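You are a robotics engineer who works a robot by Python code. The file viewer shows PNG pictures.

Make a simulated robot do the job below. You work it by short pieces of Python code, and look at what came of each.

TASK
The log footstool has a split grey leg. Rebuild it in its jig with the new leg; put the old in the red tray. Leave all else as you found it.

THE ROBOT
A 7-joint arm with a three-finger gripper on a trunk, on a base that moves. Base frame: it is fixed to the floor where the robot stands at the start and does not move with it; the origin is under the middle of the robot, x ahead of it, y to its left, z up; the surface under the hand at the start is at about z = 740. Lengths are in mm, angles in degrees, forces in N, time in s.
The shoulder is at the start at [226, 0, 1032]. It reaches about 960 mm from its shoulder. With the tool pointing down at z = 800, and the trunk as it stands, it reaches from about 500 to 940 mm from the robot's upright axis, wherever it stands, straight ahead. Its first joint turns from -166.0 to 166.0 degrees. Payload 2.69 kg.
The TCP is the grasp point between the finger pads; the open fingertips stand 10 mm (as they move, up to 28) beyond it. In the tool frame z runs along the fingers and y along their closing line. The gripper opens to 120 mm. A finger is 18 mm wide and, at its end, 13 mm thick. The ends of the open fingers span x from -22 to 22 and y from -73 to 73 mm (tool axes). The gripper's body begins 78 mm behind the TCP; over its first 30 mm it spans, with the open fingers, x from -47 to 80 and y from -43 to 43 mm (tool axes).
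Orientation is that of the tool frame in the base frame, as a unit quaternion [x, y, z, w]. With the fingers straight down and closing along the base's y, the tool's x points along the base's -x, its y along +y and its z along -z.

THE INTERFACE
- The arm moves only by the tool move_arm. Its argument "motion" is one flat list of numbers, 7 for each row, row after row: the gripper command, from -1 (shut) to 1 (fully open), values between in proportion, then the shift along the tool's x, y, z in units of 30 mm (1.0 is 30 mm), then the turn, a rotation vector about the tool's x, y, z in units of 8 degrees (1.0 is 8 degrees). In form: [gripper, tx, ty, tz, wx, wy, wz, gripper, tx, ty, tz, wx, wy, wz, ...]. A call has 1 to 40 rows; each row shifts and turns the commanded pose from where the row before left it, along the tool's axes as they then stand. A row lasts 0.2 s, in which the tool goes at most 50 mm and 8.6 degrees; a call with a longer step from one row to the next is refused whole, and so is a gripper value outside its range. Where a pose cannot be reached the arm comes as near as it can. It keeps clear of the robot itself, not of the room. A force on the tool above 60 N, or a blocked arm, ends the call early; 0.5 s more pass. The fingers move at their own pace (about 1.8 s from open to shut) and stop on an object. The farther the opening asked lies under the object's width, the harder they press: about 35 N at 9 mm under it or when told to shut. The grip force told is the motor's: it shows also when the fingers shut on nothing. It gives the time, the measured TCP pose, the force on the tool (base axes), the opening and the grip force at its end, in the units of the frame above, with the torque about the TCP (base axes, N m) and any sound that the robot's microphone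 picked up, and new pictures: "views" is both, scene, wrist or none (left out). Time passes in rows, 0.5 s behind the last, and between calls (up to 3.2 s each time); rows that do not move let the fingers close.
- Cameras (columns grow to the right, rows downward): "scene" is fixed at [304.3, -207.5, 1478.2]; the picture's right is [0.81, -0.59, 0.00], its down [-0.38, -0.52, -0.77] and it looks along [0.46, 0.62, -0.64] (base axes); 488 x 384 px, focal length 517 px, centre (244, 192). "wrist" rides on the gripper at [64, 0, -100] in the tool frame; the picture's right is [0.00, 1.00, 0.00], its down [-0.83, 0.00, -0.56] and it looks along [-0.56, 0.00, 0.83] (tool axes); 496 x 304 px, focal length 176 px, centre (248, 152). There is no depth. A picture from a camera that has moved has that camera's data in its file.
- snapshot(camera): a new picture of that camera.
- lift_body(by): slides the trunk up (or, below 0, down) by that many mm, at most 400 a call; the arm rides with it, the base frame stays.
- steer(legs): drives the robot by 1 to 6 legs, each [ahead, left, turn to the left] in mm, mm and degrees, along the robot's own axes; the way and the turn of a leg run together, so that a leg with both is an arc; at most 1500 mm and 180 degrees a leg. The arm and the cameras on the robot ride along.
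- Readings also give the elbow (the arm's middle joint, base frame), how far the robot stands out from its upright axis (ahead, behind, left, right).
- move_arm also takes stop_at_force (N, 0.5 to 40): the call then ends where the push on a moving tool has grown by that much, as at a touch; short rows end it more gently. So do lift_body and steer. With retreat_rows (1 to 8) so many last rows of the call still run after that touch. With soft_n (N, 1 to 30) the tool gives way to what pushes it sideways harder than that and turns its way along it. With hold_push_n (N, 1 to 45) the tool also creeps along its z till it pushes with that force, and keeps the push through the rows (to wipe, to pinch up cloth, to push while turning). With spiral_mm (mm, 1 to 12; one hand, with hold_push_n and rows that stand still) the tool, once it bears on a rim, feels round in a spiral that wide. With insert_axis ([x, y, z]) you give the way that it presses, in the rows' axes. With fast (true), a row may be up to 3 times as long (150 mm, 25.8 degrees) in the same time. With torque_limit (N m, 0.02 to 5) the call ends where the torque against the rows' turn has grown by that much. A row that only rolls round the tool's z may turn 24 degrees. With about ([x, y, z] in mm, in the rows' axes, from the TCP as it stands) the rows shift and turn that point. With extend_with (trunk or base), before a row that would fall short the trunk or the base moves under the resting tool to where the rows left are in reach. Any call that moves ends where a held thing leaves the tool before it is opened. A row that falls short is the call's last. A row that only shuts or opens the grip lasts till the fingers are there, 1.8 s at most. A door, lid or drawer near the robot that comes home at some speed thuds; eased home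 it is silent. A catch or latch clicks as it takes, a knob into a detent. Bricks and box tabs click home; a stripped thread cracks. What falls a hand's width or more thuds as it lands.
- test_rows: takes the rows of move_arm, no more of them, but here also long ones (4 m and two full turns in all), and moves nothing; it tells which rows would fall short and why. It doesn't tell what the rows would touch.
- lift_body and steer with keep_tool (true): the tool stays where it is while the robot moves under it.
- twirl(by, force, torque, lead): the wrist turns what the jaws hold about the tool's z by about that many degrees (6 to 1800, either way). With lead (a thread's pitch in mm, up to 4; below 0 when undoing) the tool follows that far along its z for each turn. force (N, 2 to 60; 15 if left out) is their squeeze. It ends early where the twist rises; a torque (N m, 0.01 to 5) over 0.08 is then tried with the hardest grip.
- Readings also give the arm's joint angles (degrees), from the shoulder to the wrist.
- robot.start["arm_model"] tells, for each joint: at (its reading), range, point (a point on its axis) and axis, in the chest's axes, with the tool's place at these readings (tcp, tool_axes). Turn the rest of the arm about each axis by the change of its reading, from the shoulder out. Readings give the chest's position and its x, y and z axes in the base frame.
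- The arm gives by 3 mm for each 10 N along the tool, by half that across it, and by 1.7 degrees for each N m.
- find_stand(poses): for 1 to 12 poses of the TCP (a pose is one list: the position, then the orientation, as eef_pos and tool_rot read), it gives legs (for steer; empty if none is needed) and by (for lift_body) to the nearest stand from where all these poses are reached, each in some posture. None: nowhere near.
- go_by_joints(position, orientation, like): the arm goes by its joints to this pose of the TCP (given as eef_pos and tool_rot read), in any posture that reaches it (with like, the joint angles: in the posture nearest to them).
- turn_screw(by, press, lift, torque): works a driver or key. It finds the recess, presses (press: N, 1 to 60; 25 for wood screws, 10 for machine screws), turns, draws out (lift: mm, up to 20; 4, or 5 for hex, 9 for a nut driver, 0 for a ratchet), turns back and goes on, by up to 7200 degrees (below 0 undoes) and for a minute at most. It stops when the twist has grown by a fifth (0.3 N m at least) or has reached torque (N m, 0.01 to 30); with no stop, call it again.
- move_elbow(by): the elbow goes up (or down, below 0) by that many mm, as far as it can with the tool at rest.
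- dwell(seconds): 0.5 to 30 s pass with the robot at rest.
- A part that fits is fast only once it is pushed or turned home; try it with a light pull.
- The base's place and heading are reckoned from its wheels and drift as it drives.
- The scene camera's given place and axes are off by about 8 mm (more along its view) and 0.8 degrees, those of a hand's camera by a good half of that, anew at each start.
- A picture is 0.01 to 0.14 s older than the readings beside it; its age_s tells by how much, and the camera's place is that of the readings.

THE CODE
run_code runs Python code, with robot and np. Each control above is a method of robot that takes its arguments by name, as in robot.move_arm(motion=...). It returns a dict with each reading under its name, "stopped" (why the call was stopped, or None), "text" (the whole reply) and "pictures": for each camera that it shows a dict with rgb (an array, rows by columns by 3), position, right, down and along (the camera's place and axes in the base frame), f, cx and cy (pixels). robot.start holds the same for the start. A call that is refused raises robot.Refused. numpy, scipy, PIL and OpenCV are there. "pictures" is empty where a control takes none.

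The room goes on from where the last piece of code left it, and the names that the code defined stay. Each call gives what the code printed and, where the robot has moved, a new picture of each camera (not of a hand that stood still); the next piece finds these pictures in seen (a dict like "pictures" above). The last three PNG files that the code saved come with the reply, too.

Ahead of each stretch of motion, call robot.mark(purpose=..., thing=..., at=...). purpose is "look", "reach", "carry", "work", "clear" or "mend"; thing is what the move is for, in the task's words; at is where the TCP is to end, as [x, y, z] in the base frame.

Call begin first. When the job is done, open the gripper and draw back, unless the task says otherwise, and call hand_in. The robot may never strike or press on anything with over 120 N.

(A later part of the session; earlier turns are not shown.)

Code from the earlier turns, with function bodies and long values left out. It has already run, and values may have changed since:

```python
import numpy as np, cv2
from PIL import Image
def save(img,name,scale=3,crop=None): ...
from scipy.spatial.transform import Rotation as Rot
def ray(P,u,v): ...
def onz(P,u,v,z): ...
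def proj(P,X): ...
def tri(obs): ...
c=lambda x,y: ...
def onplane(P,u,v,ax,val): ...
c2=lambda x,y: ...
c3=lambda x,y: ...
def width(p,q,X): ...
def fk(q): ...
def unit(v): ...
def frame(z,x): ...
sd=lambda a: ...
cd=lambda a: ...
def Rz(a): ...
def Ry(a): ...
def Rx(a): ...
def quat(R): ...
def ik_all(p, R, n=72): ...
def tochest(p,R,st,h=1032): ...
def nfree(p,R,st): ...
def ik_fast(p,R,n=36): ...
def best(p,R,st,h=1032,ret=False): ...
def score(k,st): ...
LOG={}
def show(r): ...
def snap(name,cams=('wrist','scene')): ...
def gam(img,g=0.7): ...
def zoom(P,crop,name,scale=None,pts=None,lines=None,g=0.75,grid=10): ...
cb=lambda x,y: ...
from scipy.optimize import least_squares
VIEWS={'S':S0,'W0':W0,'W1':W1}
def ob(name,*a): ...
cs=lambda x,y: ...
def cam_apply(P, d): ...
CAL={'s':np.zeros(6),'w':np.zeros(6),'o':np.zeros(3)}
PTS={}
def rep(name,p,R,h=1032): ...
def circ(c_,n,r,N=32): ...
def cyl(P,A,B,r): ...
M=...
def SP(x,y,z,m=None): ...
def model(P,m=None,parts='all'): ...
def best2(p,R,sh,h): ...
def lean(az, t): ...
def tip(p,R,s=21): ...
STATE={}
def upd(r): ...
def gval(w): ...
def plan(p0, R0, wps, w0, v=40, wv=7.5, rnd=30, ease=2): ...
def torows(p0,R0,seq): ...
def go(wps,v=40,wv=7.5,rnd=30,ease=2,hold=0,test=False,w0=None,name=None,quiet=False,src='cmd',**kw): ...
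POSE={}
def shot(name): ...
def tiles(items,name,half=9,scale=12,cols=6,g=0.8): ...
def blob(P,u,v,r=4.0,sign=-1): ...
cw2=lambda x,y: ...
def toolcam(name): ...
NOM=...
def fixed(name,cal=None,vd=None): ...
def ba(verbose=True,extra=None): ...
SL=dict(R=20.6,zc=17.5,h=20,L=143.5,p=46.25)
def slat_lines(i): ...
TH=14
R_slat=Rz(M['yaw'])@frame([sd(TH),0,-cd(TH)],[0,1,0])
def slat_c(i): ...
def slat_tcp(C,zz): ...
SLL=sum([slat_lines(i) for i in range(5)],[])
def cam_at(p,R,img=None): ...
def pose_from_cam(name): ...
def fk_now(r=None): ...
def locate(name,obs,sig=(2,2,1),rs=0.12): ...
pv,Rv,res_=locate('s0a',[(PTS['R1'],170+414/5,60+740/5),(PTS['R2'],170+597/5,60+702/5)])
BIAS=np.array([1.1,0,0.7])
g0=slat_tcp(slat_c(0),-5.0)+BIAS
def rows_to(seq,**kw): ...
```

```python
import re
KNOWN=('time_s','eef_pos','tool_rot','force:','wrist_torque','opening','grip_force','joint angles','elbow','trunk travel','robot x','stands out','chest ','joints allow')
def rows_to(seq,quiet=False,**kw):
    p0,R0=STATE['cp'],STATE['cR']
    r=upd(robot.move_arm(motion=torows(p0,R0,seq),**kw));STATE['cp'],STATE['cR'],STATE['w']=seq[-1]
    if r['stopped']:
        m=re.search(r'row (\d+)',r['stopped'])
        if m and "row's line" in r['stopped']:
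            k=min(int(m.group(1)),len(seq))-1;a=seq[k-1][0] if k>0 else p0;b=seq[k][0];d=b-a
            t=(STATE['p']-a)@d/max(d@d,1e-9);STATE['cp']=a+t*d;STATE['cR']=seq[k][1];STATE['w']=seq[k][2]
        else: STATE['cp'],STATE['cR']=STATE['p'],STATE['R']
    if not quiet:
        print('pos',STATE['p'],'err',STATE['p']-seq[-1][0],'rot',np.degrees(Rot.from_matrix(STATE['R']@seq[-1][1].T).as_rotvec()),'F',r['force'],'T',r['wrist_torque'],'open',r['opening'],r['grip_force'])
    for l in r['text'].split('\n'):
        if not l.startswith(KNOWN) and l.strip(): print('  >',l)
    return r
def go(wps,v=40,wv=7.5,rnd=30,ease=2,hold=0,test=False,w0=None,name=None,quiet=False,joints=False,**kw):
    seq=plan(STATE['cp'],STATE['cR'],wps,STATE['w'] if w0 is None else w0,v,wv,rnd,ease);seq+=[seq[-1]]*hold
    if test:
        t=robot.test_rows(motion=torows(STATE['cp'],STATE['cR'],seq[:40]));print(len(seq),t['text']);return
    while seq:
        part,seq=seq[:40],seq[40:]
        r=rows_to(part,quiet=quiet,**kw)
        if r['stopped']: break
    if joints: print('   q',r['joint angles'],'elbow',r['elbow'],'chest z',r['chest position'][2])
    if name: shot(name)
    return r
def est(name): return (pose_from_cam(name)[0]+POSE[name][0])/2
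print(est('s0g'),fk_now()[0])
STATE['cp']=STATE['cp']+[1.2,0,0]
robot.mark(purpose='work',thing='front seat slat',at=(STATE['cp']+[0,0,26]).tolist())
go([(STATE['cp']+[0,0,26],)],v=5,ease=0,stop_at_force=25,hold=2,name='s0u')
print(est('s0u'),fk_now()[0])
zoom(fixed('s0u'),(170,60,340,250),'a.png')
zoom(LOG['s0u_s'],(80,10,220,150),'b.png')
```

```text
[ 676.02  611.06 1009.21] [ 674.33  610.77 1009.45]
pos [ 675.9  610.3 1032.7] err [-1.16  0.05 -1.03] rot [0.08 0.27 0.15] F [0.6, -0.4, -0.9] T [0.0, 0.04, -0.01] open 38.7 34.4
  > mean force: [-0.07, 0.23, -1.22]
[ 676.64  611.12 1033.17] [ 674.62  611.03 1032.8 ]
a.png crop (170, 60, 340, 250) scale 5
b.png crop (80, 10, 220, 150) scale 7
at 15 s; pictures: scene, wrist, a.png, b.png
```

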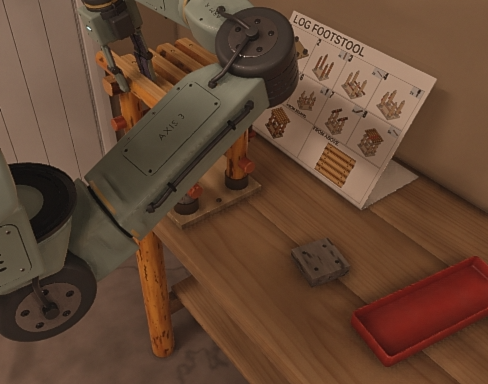

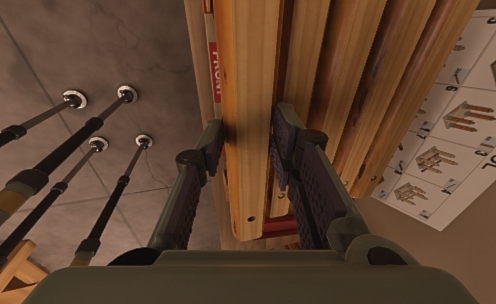

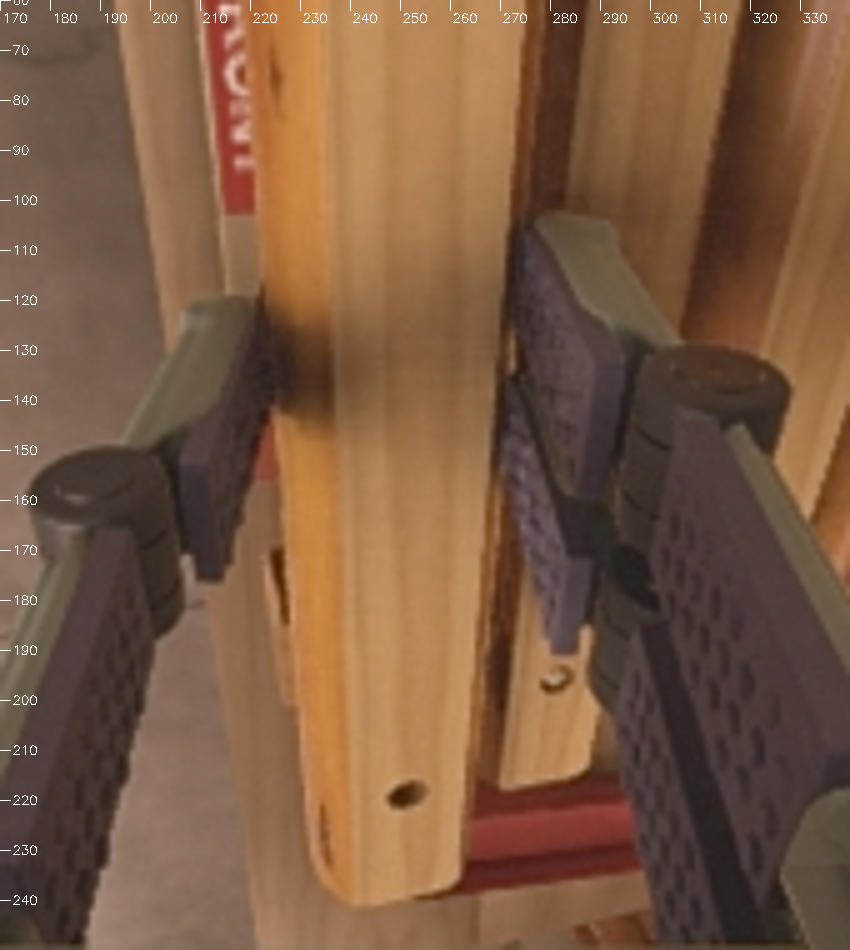

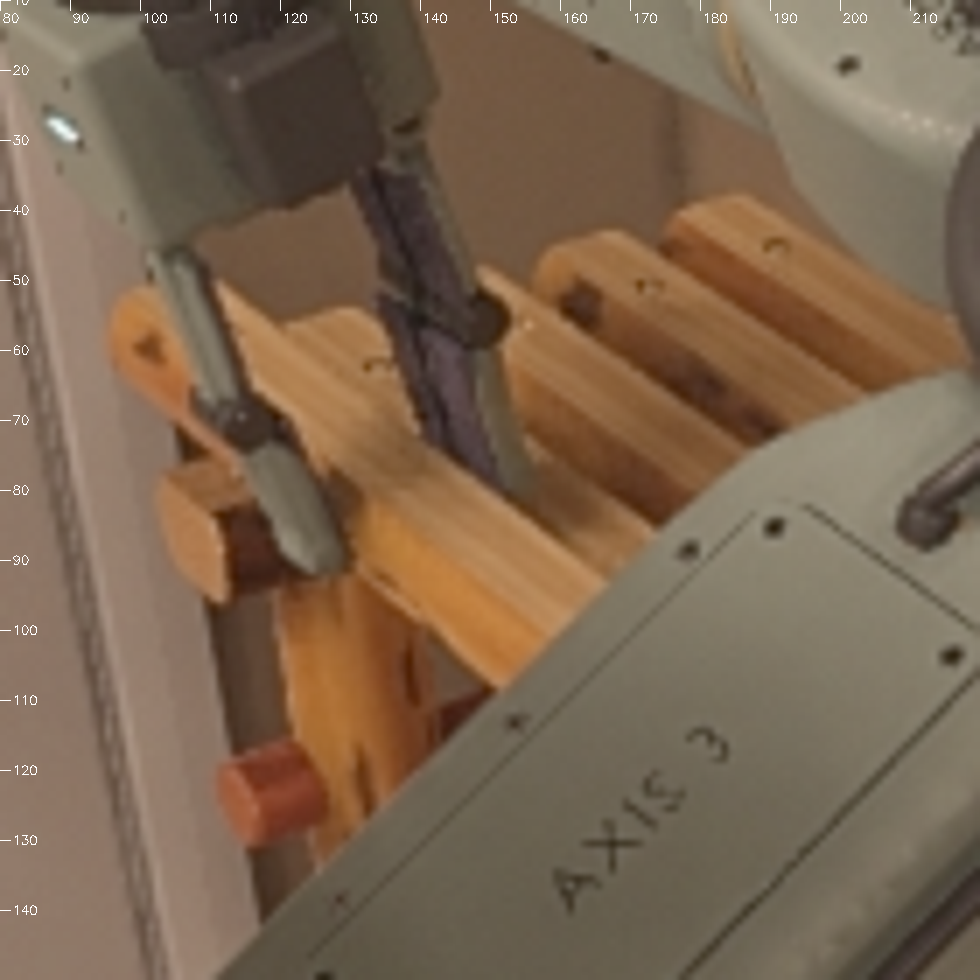

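```python
STK={'A':np.array([970,305.]),'B':np.array([907,305.])}
def stack_c(s,lev): return np.r_[STK[s],740+2.5+20*lev]
pA=slat_tcp(stack_c('A',0),-5.3)
robot.mark(purpose='carry',thing='front seat slat',at=pA.tolist())
go([([690,600,1052],),([850,335,1045],),(pA+[0,0,150],),(pA+[0,0,10],)],rnd=40,joints=True)
go([(pA+[0,0,-5],)],v=3,ease=0,stop_at_force=3.5,name='s0p')
print(est('s0p'),fk_now()[0])
save(gam(LOG['s0p_w']['rgb']),'a.png',2)
```

```text
pos [960.3 304.2 781.2] err [-1.77 -0.64 -3.13] rot [-0.1   0.11  0.29] F [0.0, 0.0, -1.0] T [-0.04, -0.02, 0.06] open 38.7 35.1
   q [40.7, 87.4, -90.7, 93.5, -103.7, 81.1, -37.2] elbow [662.4, 35.0, 1014.1] chest z 1031.7
pos [960.2 305.9 775. ] err [-1.87  1.06  5.67] rot [-0.18  0.19  0.28] F [0.7, 0.0, 1.2] T [-0.25, -0.05, 0.05] open 38.7 35.2
  > stopped in row 5: the force on the tool changed by as much as was asked; the commanded pose now lies on the row's line, as far along as the tool got
[960.19 306.56 775.48] [960.98 305.08 775.8 ]
at 20 s; pictures: scene, wrist, a.png
```

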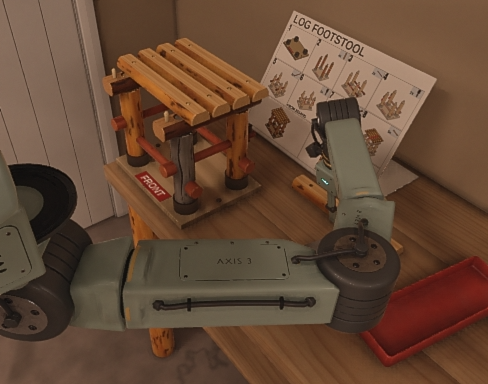

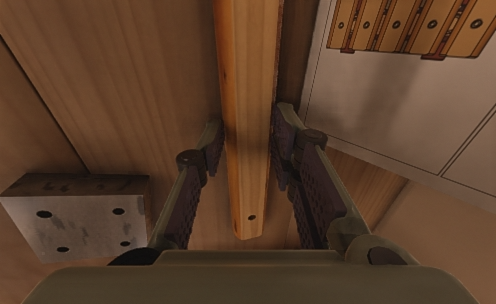

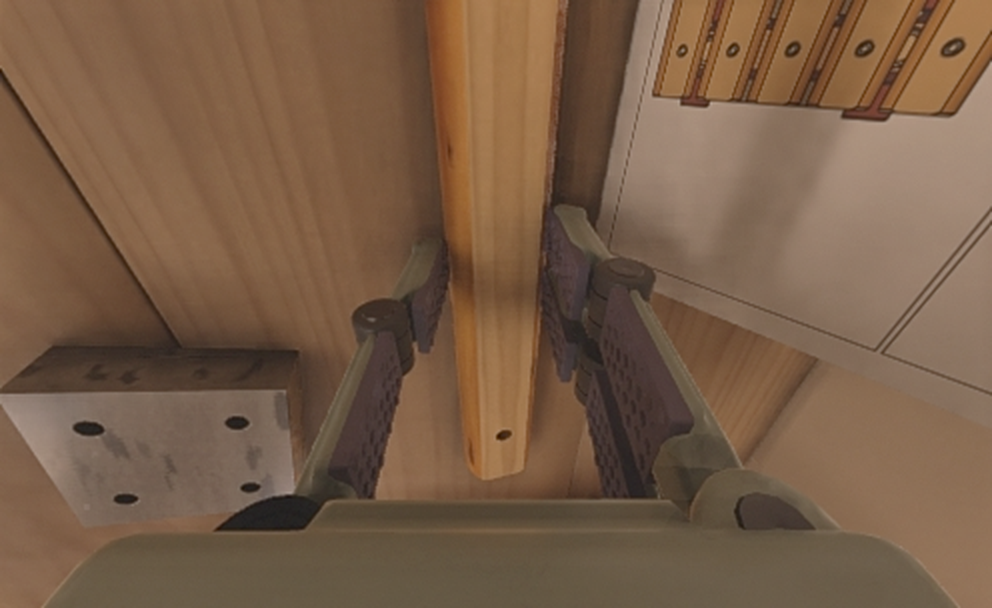

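```python
PLACE={0:STATE['cp'].copy()};GRIP={0:est('s0g')}
def release(w=48,n=1):
    rows_to([(STATE['cp'],STATE['cR'],w)]*n,quiet=True)
def take_slat(i):
    C=slat_c(i);p=STATE['cp']
    robot.mark(purpose='clear',thing='seat slat',at=(p-R_slat[:,2]*30).tolist())
    release(48);shot('s%dr'%(i-1))
    robot.mark(purpose='reach',thing='seat slat',at=slat_tcp(C,-5.3).tolist())
    go([(p-R_slat[:,2]*30,),([p[0]-30,p[1]+10,950],),([(p[0]+C[0])/2+20,400,1055],None,45),(slat_tcp(C,-65)+[0,-15,0],),(slat_tcp(C,-19)+[0.2,0,.7],)],rnd=30,name='s%da'%i,joints=True,hold=1)
    e=est('s%da'%i)-slat_tcp(C,-19);print('off',e)
    bias=STATE['cp']-est('s%da'%i)
    if abs(e[0]+1)>2.5: return False
    go([(slat_tcp(C,-6.5)+bias+[-.8,0,0],)],v=5,ease=0,stop_at_force=4)
    g=slat_tcp(C,-5.0)+bias+[.6,0,0]
    r=rows_to([(g,R_slat,41),(g,R_slat,28),(g,R_slat,28)]);shot('s%dg'%i);GRIP[i]=est('s%dg'%i)
    print('grip',GRIP[i]-slat_tcp(C,-5.3))
    if not(37<r['opening']<41): return False
    robot.mark(purpose='work',thing='seat slat',at=(STATE['cp']+[0,0,26]).tolist())
    r=go([(STATE['cp']+[0,0,26],)],v=5,ease=0,stop_at_force=25,name='s%du'%i)
    return (not r['stopped']) and 37<r['opening']<41 and -2.6<r['force'][2]<0
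print(take_slat(1))
Image.fromarray(np.vstack([zoom(LOG[n+'_w'],(150,90,350,250),None,scale=3) for n in('s0r','s1g','s1u')])).save('a.png')
```

```text
> mean force: [0.03, -0.11, 0.16]
pos [ 717.5  610.3 1023.5] err [-0.31 -0.83  2.18] rot [0.17 0.18 0.08] F [-0.3, -0.1, -0.6] T [-0.03, 0.01, -0.02] open 44.8 0.0
   q [4.8, 115.5, -77.9, 99.0, -76.6, 98.3, 5.9] elbow [686.3, 253.6, 1193.2] chest z 1031.6
off [ 0.19 -0.02  2.4 ]
pos [ 719.8  611.2 1010.2] err [-0.04 -0.    3.41] rot [0.25 0.1  0.09] F [-0.3, 0.3, 1.0] T [0.02, 0.01, 0.01] open 44.8 0.0
pos [ 721.5  610.3 1010.4] err [-0.11 -0.91  5.06] rot [0.25 0.1  0.09] F [-0.7, -1.3, 2.7] T [-0.03, -0.07, -0.03] open 39.2 34.5
  > mean force: [-0.4, -0.13, 3.25]
grip [0.28 0.22 2.39]
pos [ 721.   611.1 1033.8] err [-0.61 -0.11  2.46] rot [0.25 0.1  0.09] F [-1.3, -0.4, -1.2] T [0.01, 0.0, -0.01] open 39.2 35.0
True
None crop (150, 90, 350, 250) scale 3
None crop (150, 90, 350, 250) scale 3
None crop (150, 90, 350, 250) scale 3
at 29 s; pictures: scene, wrist, a.png
```

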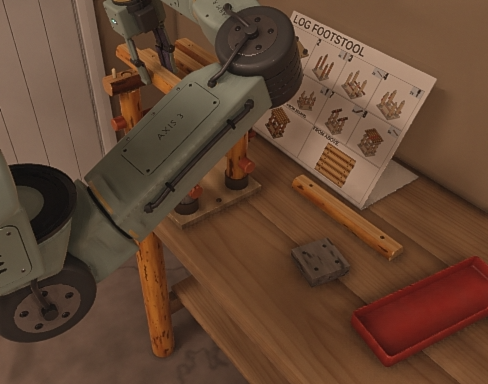

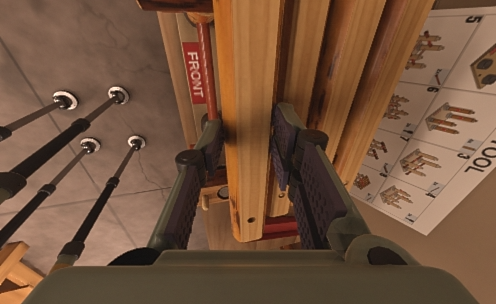

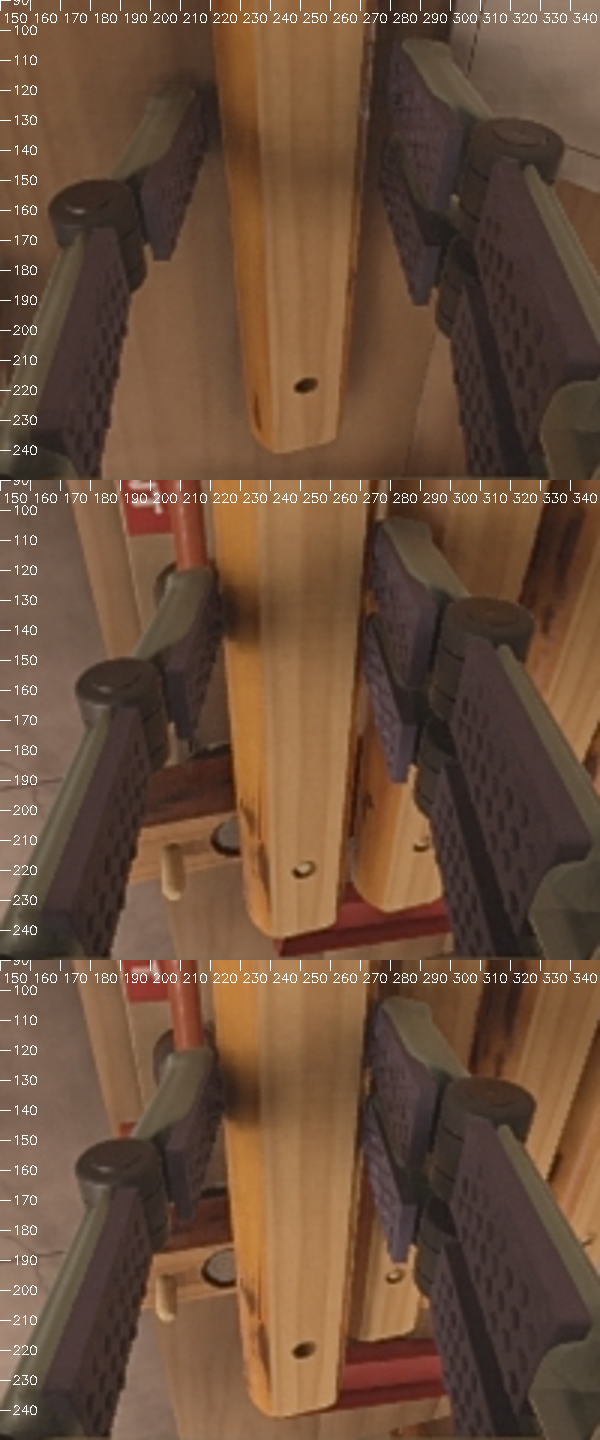

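```python
def sync(name):
    STATE['cp']=est(name).copy()
PLACE={0:est('s0p')}
def put_slat(i,s,lev,below=None):
    pA=slat_tcp(stack_c(s,lev),-5.3)+[0,0,1]
    if below is not None: pA=PLACE[below]+[0,0,20]
    p=STATE['cp']
    robot.mark(purpose='carry',thing='seat slat',at=pA.tolist())
    go([(p+[8,-10,18],),([(p[0]+pA[0])/2+20,325,1045],),(pA+[0,0,130],),(pA+[0,0,9],)],rnd=40,joints=True,name='s%db'%i);sync('s%db'%i)
    r=go([(pA+[0,0,6],),(pA+[0,0,-5],)],v=3,ease=0,rnd=0,stop_at_force=3.5,name='s%dp'%i)
    PLACE[i]=est('s%dp'%i);print('placed',PLACE[i]-pA)
    return bool(r['stopped']) and abs(PLACE[i][2]-pA[2])<4
sync('s1u')
ok=put_slat(1,'A',1,0)
Image.fromarray(np.vstack([zoom(LOG[n+'_w'],(150,90,350,250),None,scale=3) for n in('s1b','s1p')])).save('a.png')
print(ok)
```

```text
pos [960.7 306.5 802.9] err [ 0.51 -0.06 -1.58] rot [0.25 0.1  0.09] F [-0.2, -0.1, -0.9] T [0.01, 0.04, 0.0] open 39.2 35.0
   q [40.6, 88.8, -89.0, 93.4, -101.9, 82.4, -37.5] elbow [659.7, 34.3, 1028.8] chest z 1032.8
pos [959.5 306.8 793.4] err [-0.69  0.24  2.92] rot [0.25 0.1  0.09] F [0.2, 0.8, 0.7] T [-0.05, 0.01, -0.02] open 39.2 35.0
  > stopped in row 5: the force on the tool changed by as much as was asked; the commanded pose now lies on the row's line, as far along as the tool got
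placed [-0.3   0.89 -1.12]
None crop (150, 90, 350, 250) scale 3
None crop (150, 90, 350, 250) scale 3
True
at 34 s; pictures: scene, wrist, a.png
```

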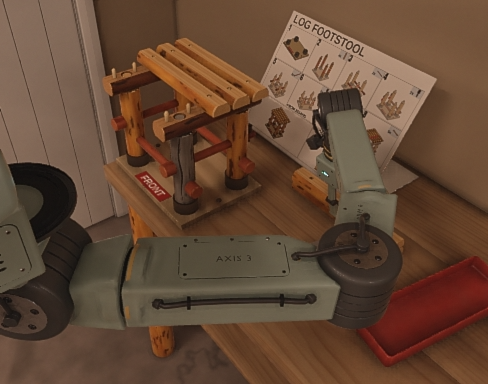

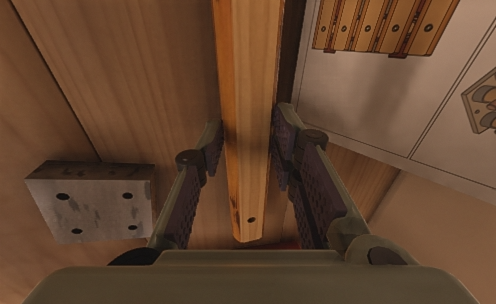

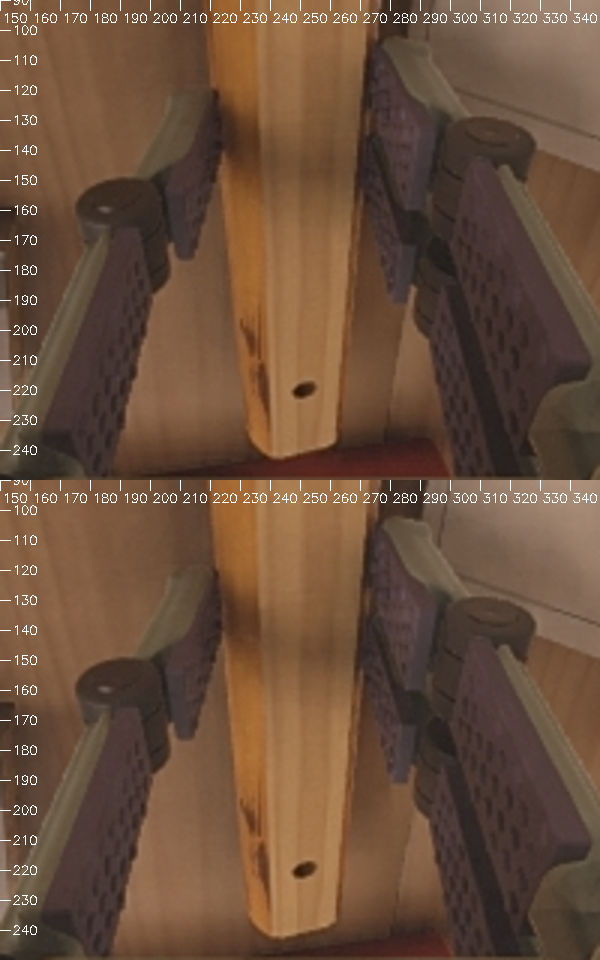

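```python
P_=fixed('s0p');print('block corners',onz(P_,289/2,392/2,762),onz(P_,293/2,512/2,762),onz(P_,3/2,393/2,762))
STK['B']=np.array([906.,305.])
ok=take_slat(2);print(ok)
if ok:
    sync('s2u');ok=put_slat(2,'B',0);print(ok)
Image.fromarray(np.vstack([zoom(LOG[n+'_w'],(100,90,400,250),None,scale=3) for n in('s1r','s2u','s2p') if n+'_w' in LOG])).save('a.png')
```

```text
block corners [880.83 264.69 762.  ] [859.69 181.42 762.  ] [803.13 282.74 762.  ]
  > mean force: [0.48, -0.28, 0.13]
pos [ 762.   610.1 1023.4] err [-2.05 -1.97  2.08] rot [-0.16  0.19  0.12] F [-0.8, -0.4, 0.4] T [0.0, -0.03, -0.02] open 45.5 0.1
   q [4.2, 113.1, -79.0, 92.6, -80.0, 99.3, -0.6] elbow [694.3, 253.7, 1181.1] chest z 1032.7
off [-1.85 -1.37  2.85]
pos [ 766.3  611.9 1010.2] err [-1.82 -1.6   3.86] rot [-0.02  0.03  0.3 ] F [-0.1, -0.1, 1.0] T [0.01, -0.03, 0.03] open 45.5 0.0
  > stopped in row 4: the force on the tool changed by as much as was asked; the commanded pose now lies on the row's line, as far along as the tool got
pos [ 768.4  612.4 1010.1] err [-1.48 -1.11  5.21] rot [ 0.09 -0.21  0.15] F [-2.3, -1.2, 7.6] T [-0.12, -0.17, -0.01] open 38.6 34.4
  > mean force: [-2.76, -0.64, 8.42]
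grip [1.48 0.96 3.01]
pos [ 769.6  612.3 1031.3] err [-0.28 -1.21  0.41] rot [0.24 0.28 0.17] F [0.1, 0.8, -1.3] T [0.0, 0.0, 0.01] open 38.6 35.0
True
pos [896.3 302.6 782.2] err [-1.77 -2.24 -2.13] rot [0.24 0.28 0.17] F [0.8, 0.2, -1.3] T [0.01, 0.02, -0.02] open 38.6 34.6
   q [47.4, 86.8, -91.3, 107.6, -105.2, 82.5, -29.8] elbow [631.8, 7.4, 1013.0] chest z 1034.9
pos [899.8 304.4 774.1] err [ 1.73 -0.44  3.77] rot [0.24 0.11 0.17] F [-0.2, -0.6, -0.1] T [-0.02, -0.03, -0.01] open 38.6 34.6
  > stopped in row 5: the force on the tool changed by as much as was asked; the commanded pose now lies on the row's line, as far along as the tool got
placed [ 1.33  0.5  -0.77]
True
None crop (100, 90, 400, 250) scale 3
None crop (100, 90, 400, 250) scale 3
None crop (100, 90, 400, 250) scale 3
at 49 s; pictures: scene, wrist, a.png
```

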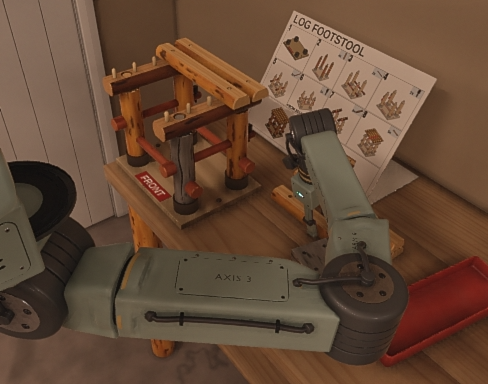

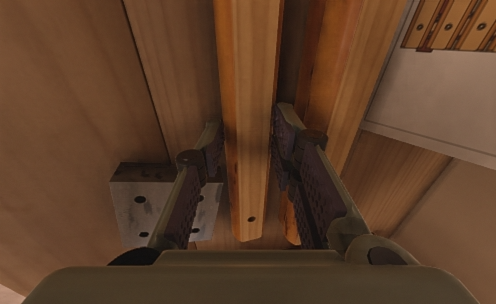

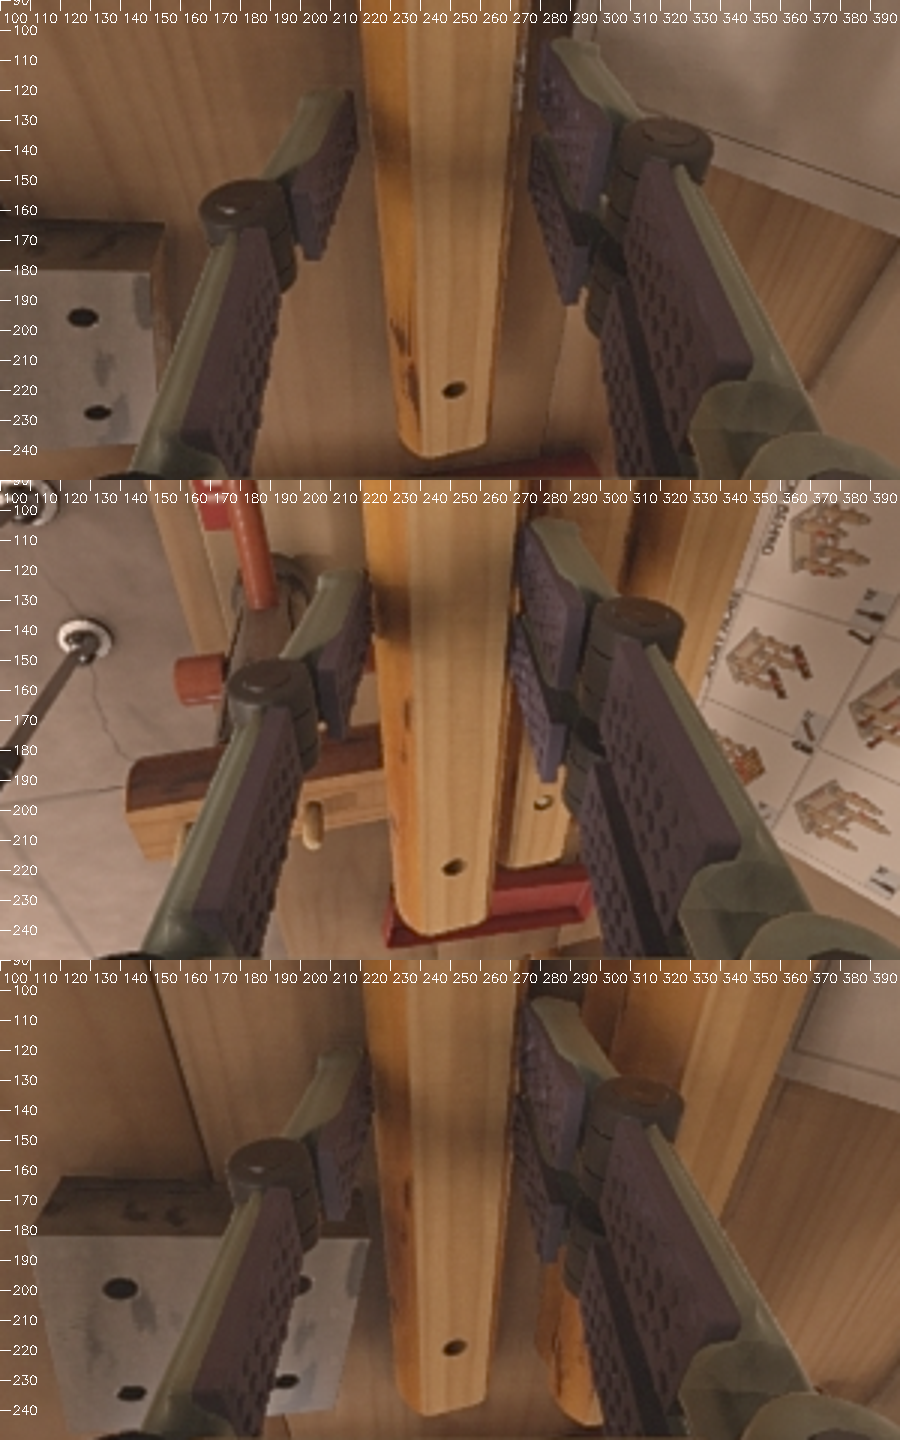

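```python
def take_slat(i):
    C=slat_c(i)+[0,0,1.5];p=STATE['cp']
    robot.mark(purpose='clear',thing='seat slat',at=(p-R_slat[:,2]*30).tolist())
    release(46);shot('s%dr'%(i-1))
    robot.mark(purpose='reach',thing='seat slat',at=slat_tcp(C,-5.3).tolist())
    go([(p-R_slat[:,2]*45,),([p[0]-30,p[1]+10,950],),([(p[0]+C[0])/2,400,1055],None,45),(slat_tcp(C,-65)+[0,-15,0],),(slat_tcp(C,-19)+[0.5,0,0],)],rnd=30,name='s%da'%i,joints=True,hold=1)
    e=est('s%da'%i)-slat_tcp(C,-19);print('off',e);sync('s%da'%i)
    if abs(e[0]+1)>3: return False
    go([(slat_tcp(C,-6.3)+[-1.0,0,0],)],v=5,ease=0,stop_at_force=4)
    g=slat_tcp(C,-5.2)+[.3,0,0]
    r=rows_to([(g,R_slat,41),(g,R_slat,28),(g,R_slat,28)]);shot('s%dg'%i);GRIP[i]=est('s%dg'%i)
    print('grip',GRIP[i]-slat_tcp(C,-5.3))
    if not(37<r['opening']<41): return False
    robot.mark(purpose='work',thing='seat slat',at=(STATE['cp']+[0,0,27]).tolist())
    r=go([(STATE['cp']+[0,0,27],)],v=5,ease=0,stop_at_force=25,name='s%du'%i)
    return (not r['stopped']) and 37<r['opening']<41 and -2.3<r['force'][2]<0
ok=take_slat(3);print(ok)
if ok:
    sync('s3u');ok=put_slat(3,'B',1,2);print(ok)
if ok:
    ok=take_slat(4);print(ok)
Image.fromarray(np.vstack([zoom(LOG[n+'_w'],(100,90,400,250),None,scale=3) for n in('s3u','s3r','s4u') if n+'_w' in LOG])).save('a.png')
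```

```text
> mean force: [-0.37, -0.16, 0.58]
pos [ 809.9  613.1 1022.9] err [-0.69  0.09  0.78] rot [0.08 0.11 0.15] F [0.0, 0.4, 0.0] T [-0.01, -0.01, 0.01] open 46.0 0.0
   q [2.7, 111.8, -80.9, 84.4, -82.7, 98.7, -7.8] elbow [696.6, 266.5, 1175.8] chest z 1034.5
off [0.86 1.27 0.77]
pos [ 811.3  611.  1010.5] err [-0.87 -2.08  0.7 ] rot [0.24 0.28 0.17] F [0.5, -0.7, -0.5] T [0.03, 0.02, 0.0] open 46.0 0.1
pos [ 813.2  611.1 1010.1] err [-0.53 -1.98  1.37] rot [0.08 0.11 0.15] F [0.2, 0.8, 0.5] T [0.0, -0.06, -0.01] open 38.4 33.8
  > mean force: [-0.52, -0.26, 1.32]
grip [ 0.11 -1.25  1.55]
pos [ 814.2  610.6 1036.2] err [ 0.47 -2.48  0.47] rot [0.24 0.28 0.17] F [0.3, 0.7, -1.0] T [0.03, 0.01, 0.02] open 38.4 33.8
True
pos [896.9 304.4 802.7] err [-2.49 -0.94 -0.86] rot [0.24 0.28 0.17] F [0.5, -0.2, 0.7] T [0.0, -0.01, 0.02] open 38.7 33.3
   q [47.0, 87.9, -89.6, 107.6, -103.7, 83.9, -29.8] elbow [637.1, 5.5, 1024.4] chest z 1040.0
pos [900.  306.3 798.1] err [0.61 0.96 8.54] rot [-0.33  0.02  0.18] F [0.0, -0.5, -0.7] T [0.0, 0.01, 0.0] open 38.3 33.4
  > stopped in row 5: the force on the tool changed by as much as was asked; the commanded pose now lies on the row's line, as far along as the tool got
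placed [0.58 1.44 3.26]
True
  > mean force: [-0.04, 0.23, -0.02]
pos [ 859.1  615.1 1022.7] err [2.27 1.14 0.58] rot [0.16 0.35 0.16] F [0.5, 0.6, 0.2] T [0.04, -0.02, -0.01] open 45.7 0.1
   q [0.4, 110.7, -82.5, 74.7, -85.0, 98.6, -15.7] elbow [696.6, 277.9, 1160.9] chest z 1032.4
off [2.58 1.88 0.57]
False
None crop (100, 90, 400, 250) scale 3
None crop (100, 90, 400, 250) scale 3
at 68 s; pictures: scene, wrist, a.png
```

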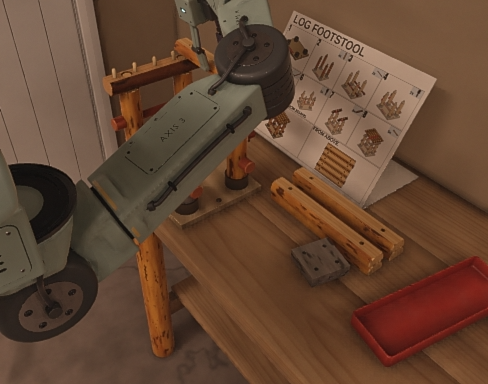

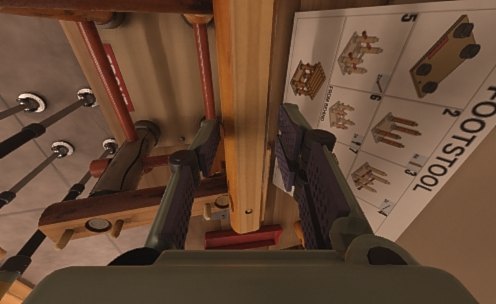

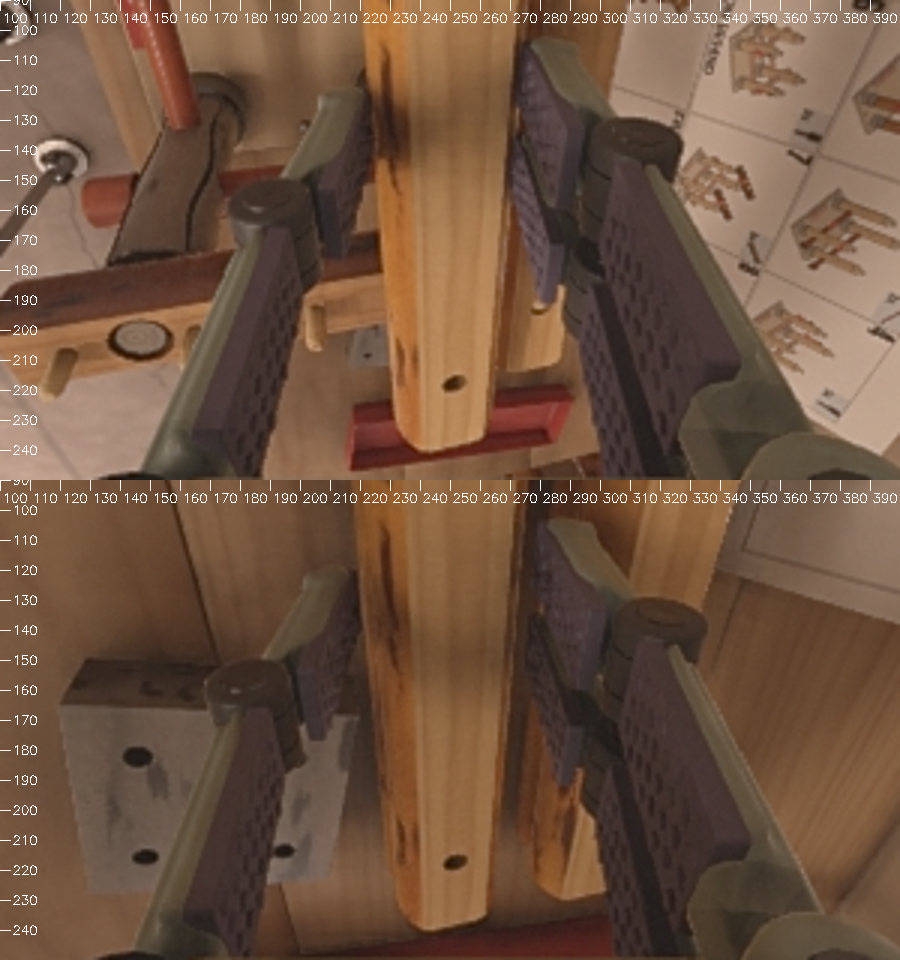

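```python
def darkblob(name,u,v,r=4.5): return blob(VIEWS[name],u,v,r)
for i,n in enumerate(['s0a','s1a','s2a','s3a','s4a']):
    X=SP((i-2)*SL['p'],-100.9,993);uv=proj(fixed(n),X);b=darkblob(n,*uv)
    pv,Rv,res_=locate(n,[(X,*b)]);print(n,uv,np.round(b,1),'vis-est',pv-est(n),'vis-plan',pv-slat_tcp(slat_c(i),-19))
for n in ['s0u','s1u','s2u','s3u','s3p','s3r']: print(n,np.round(darkblob(n,251,219),2))
save(gam(LOG['s4a_w']['rgb']),'a.png',3)
```

```text
s0a [252.08 207.05] [253.2 208.7] vis-est [-0.25  1.87 -0.64] vis-plan [-1.94  1.79  1.53]
s1a [251.17 208.56] [251.2 208.7] vis-est [ 0.41  1.07 -0.32] vis-plan [0.61 1.05 2.08]
s2a [252.76 206.23] [252.2 207.8] vis-est [ 1.06  2.12 -0.61] vis-plan [-0.78  0.75  2.24]
s3a [249.74 209.53] [250.8 209.5] vis-est [ 0.09  0.97 -0.31] vis-plan [0.94 2.25 1.96]
s4a [249.34 210.05] [248.7 212.1] vis-est [ 1.03  2.83 -0.87] vis-plan [3.61 4.71 1.19]
s0u [251.25 219.1 ]
s1u [251.23 220.17]
s2u [251.19 219.26]
s3u [251.23 217.96]
s3p [251.43 216.86]
s3r [251.7  217.51]
at 68 s; pictures: a.png
```

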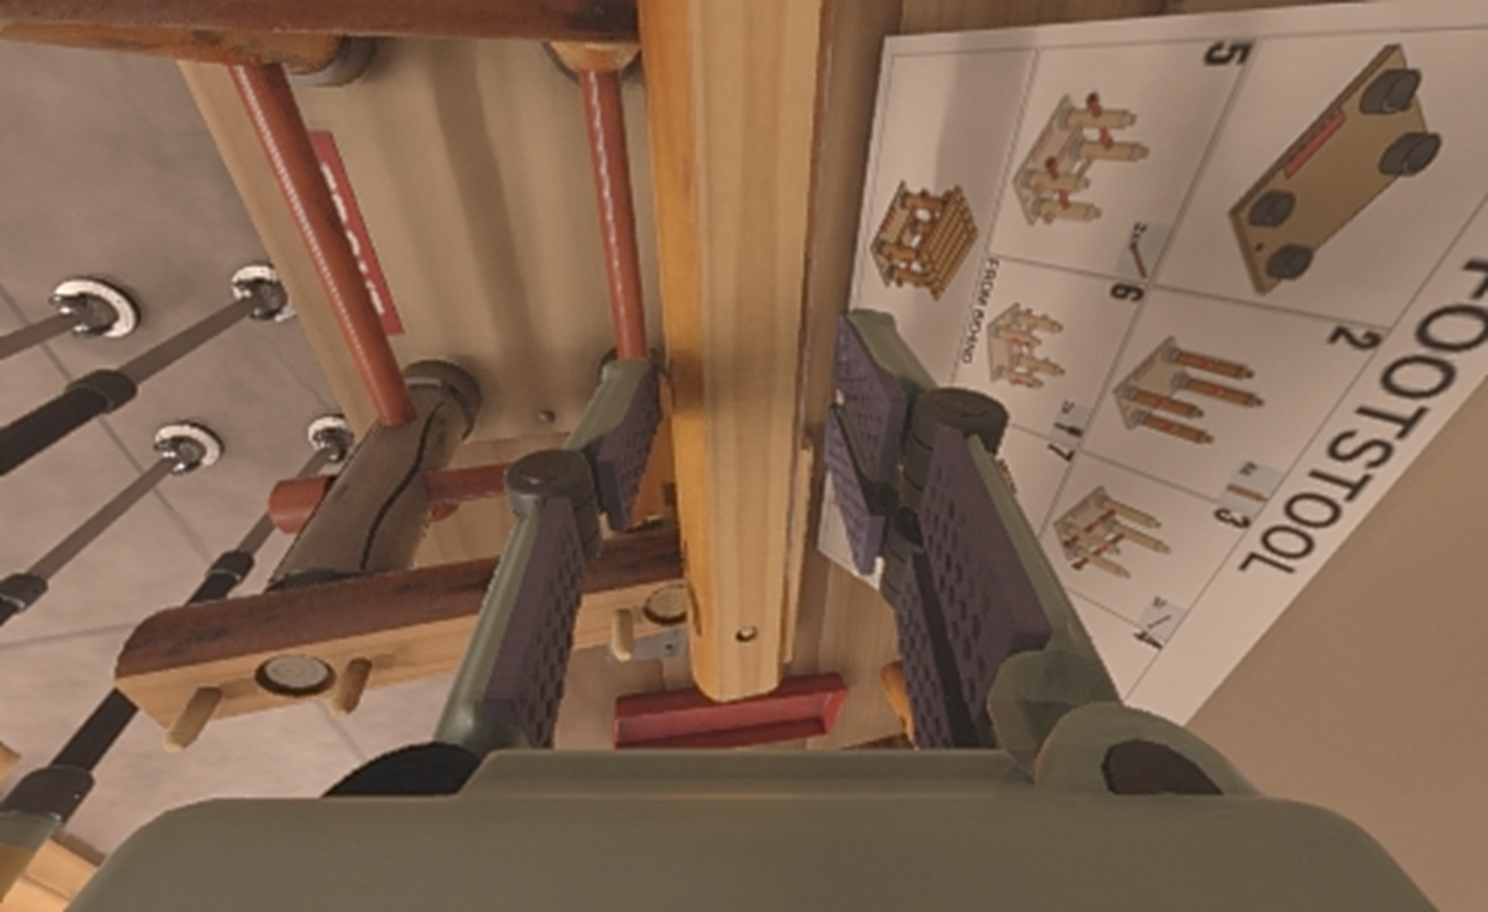

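```python
i=4;C=slat_c(4)+[0,0,1.5]
STATE['cp']=est('s4a')+[0.7,1.5,0]
robot.mark(purpose='reach',thing='seat slat',at=slat_tcp(C,-5.3).tolist())
go([(slat_tcp(C,-14),None,47),(slat_tcp(C,-5.2),)],v=5,ease=0,rnd=0,stop_at_force=4)
g=STATE['cp']
r=rows_to([(g,R_slat,28)]*2);shot('s4g');GRIP[4]=est('s4g');print(GRIP[4]-slat_tcp(C,-5.3))
if 37<r['opening']<41:
    robot.mark(purpose='work',thing='seat slat',at=(STATE['cp']+[0,0,27]).tolist())
    r=go([(STATE['cp']+[0,0,27],)],v=5,ease=0,stop_at_force=25,name='s4u',hold=2)
    print(np.round(darkblob('s4u',251,219),2))
```

```text
pos [ 858.3  609.9 1008. ] err [-1.37 -4.13 -0.73] rot [0.14 0.35 0.32] F [-1.1, 0.8, -0.1] T [-0.01, -0.01, -0.02] open 46.6 0.1
pos [ 858.4  609.8 1008. ] err [-1.27 -4.23 -0.73] rot [0.24 0.11 0.17] F [0.3, 0.6, 0.6] T [0.07, -0.03, -0.03] open 40.0 35.0
  > mean force: [0.52, -0.1, 0.04]
[-0.66 -3.4  -1.79]
pos [ 858.1  610.7 1034.4] err [-1.57 -3.33 -1.33] rot [0.32 0.36 0.18] F [-0.5, -0.9, -0.5] T [-0.02, 0.02, -0.01] open 40.0 34.4
  > mean force: [-0.08, -0.07, -0.61]
[251.51 219.37]
at 72 s; pictures: scene, wrist
```

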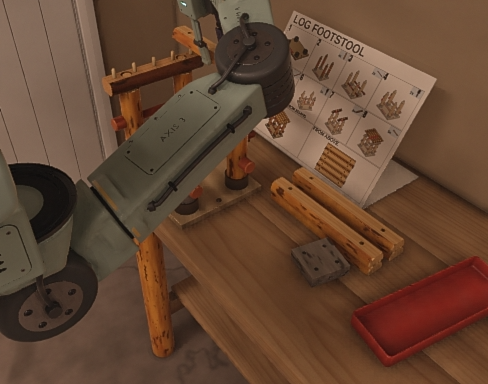

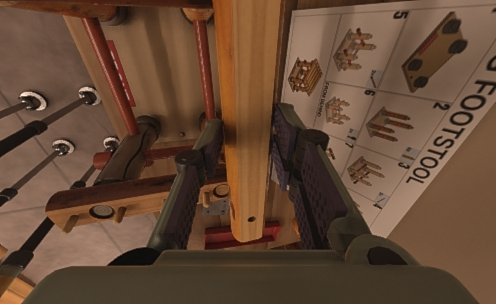

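```python
sync('s4u');i=4
pA=np.array([899.5,305.5,814.]);p=STATE['cp']
robot.mark(purpose='carry',thing='seat slat',at=pA.tolist())
go([(p+[4,-10,18],),([890,325,1045],),(pA+[0,0,110],),(pA+[0,0,11],)],rnd=40,joints=True,name='s4b');sync('s4b')
r=go([(pA+[0,0,7],),(pA+[0,0,-7],)],v=3,ease=0,rnd=0,stop_at_force=3.5,name='s4p')
PLACE[4]=est('s4p');print(PLACE[4],darkblob('s4p',251,219))
zoom(LOG['s4p_s'],(95,40,275,180),'a.png')
zoom(fixed('s4a'),(20,110,240,260),'b.png')
```

```text
pos [898.1 306.4 823.3] err [-1.4  0.9 -1.7] rot [0.32 0.36 0.18] F [0.2, -0.2, -1.1] T [0.04, 0.01, 0.0] open 40.0 35.0
   q [46.8, 89.4, -87.2, 107.3, -101.5, 85.8, -30.2] elbow [640.9, 7.2, 1033.1] chest z 1035.4
pos [899.3 303.1 812.3] err [-0.2 -2.4  5.3] rot [0.08 0.11 0.15] F [-0.1, -0.4, 1.1] T [-0.01, -0.02, 0.03] open 40.0 35.4
  > stopped in row 6: the force on the tool changed by as much as was asked; the commanded pose now lies on the row's line, as far along as the tool got
[899.56 304.21 812.27] (np.float64(251.64599442621417), np.float64(219.33697678925876))
a.png crop (95, 40, 275, 180) scale 7
b.png crop (20, 110, 240, 260) scale 5
at 77 s; pictures: scene, wrist, a.png, b.png
```

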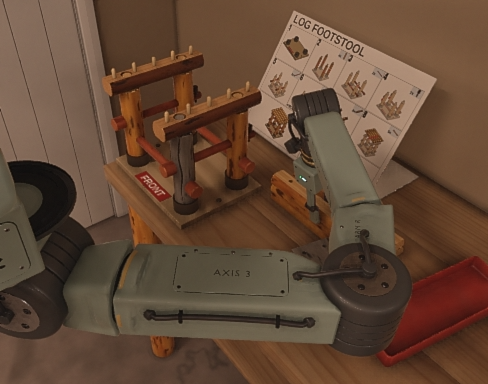

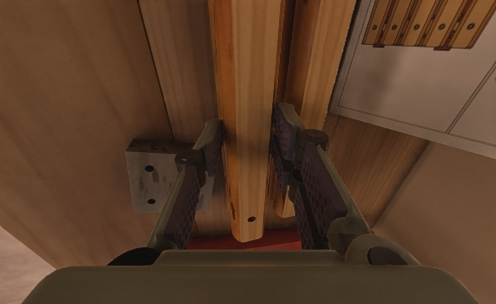

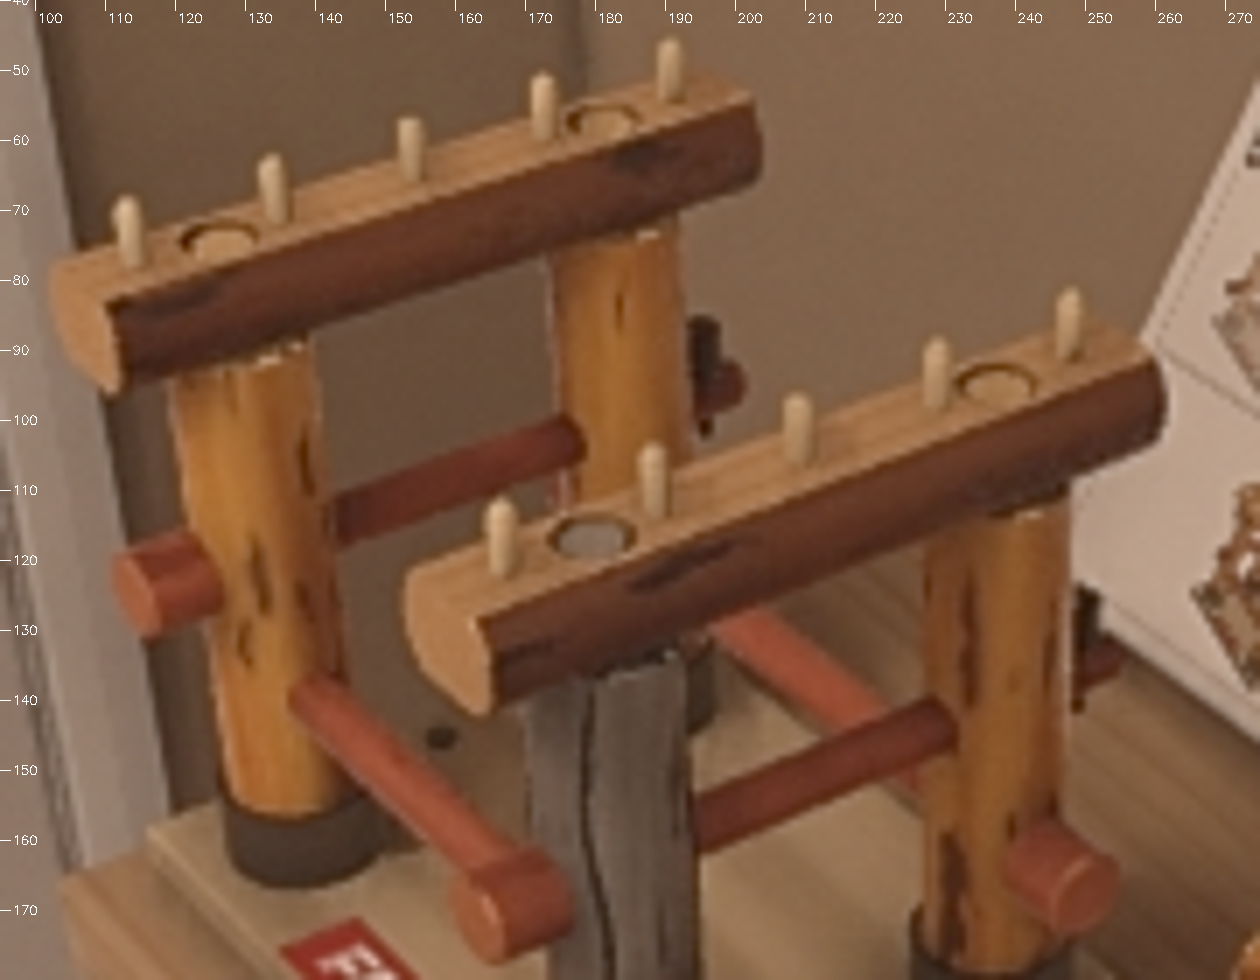

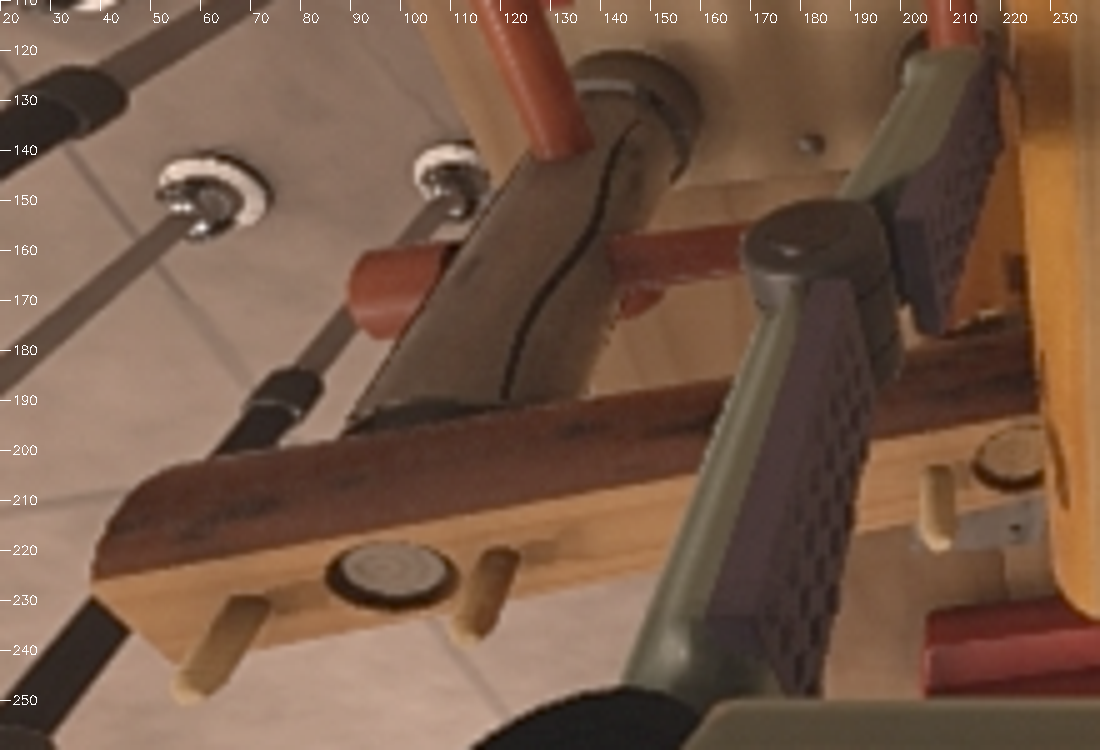

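```python
S1=LOG['s4p_s'];VIEWS['S1']=S1
cz=lambda x,y:(95+x/7,40+y/7)
Sf=fixed('S')
for n,p in [('FR',(592,536)),('BR',(995,384)),('FL',(219,241)),('BL',(603,122))]:
    X=onz(Sf,*cz(*p),973);print(n,X,Rz(-M['yaw'])@(X-SP(0,0,0)))
print(onz(fixed('s4a'),20+392/5,110+576/5,973))
for p in [(406,571),(481,622),(495,712),(1160,368),(1115,325)]:
    X=onz(Sf,*cz(*p),973 if p[1]!=712 else 947);print('bearer',Rz(-M['yaw'])@(X-SP(0,0,0)))
R_b=Rz(M['yaw'])@frame([0,0,-1],[1,0,0])
pB=SP(0,-M['b'],978.5);p=STATE['cp']
robot.mark(purpose='clear',thing='seat slat',at=(p-R_slat[:,2]*30).tolist())
release(47);shot('s4r')
robot.mark(purpose='reach',thing='right bearer',at=pB.tolist())
go([(p-R_slat[:,2]*45,),([860,330,960],Rz(-25)@R_slat),([800,450,1055],Rz(10)@R_b,56),(pB+[0,0,45],R_b,56)],rnd=30,name='b_a',joints=True,hold=1)
zoom(fixed('b_a'),(150,0,350,260),'a.png',pts=[SP(sx*M['a'],-M['b'],973) for sx in(-1,1)]+[SP(k*46.25,-M['b'],993) for k in range(-2,3)])
```

```text
FR [710.64 509.26 973.  ] [ -66.55 -101.71  973.  ]
BR [842.66 512.59 973.  ] [  65.51 -101.07  973.  ]
FL [706.34 710.41 973.  ] [-66.74  99.49 973.  ]
BL [839.07 713.23 973.  ] [ 66.02  99.6  973.  ]
[708.36 508.12 973.  ]
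bearer [-113.68  -87.76  973.  ]
bearer [-110.65 -119.38  973.  ]
bearer [-110.48 -121.79  947.  ]
bearer [ 108.07 -121.26  973.  ]
bearer [113.36 -94.68 973.  ]
  > mean force: [-0.1, 0.13, 0.15]
pos [ 777.5  507.9 1023.5] err [ 0.34 -3.52  0.  ] rot [-0.    0.23  0.32] F [-0.5, -0.6, 0.6] T [0.02, 0.03, 0.01] open 55.8 0.0
   q [19.6, 114.3, -78.5, 93.8, -64.5, 99.0, 77.6] elbow [680.2, 167.0, 1188.7] chest z 1033.1
a.png crop (150, 0, 350, 260) scale 3
at 81 s; pictures: scene, wrist, a.png
```

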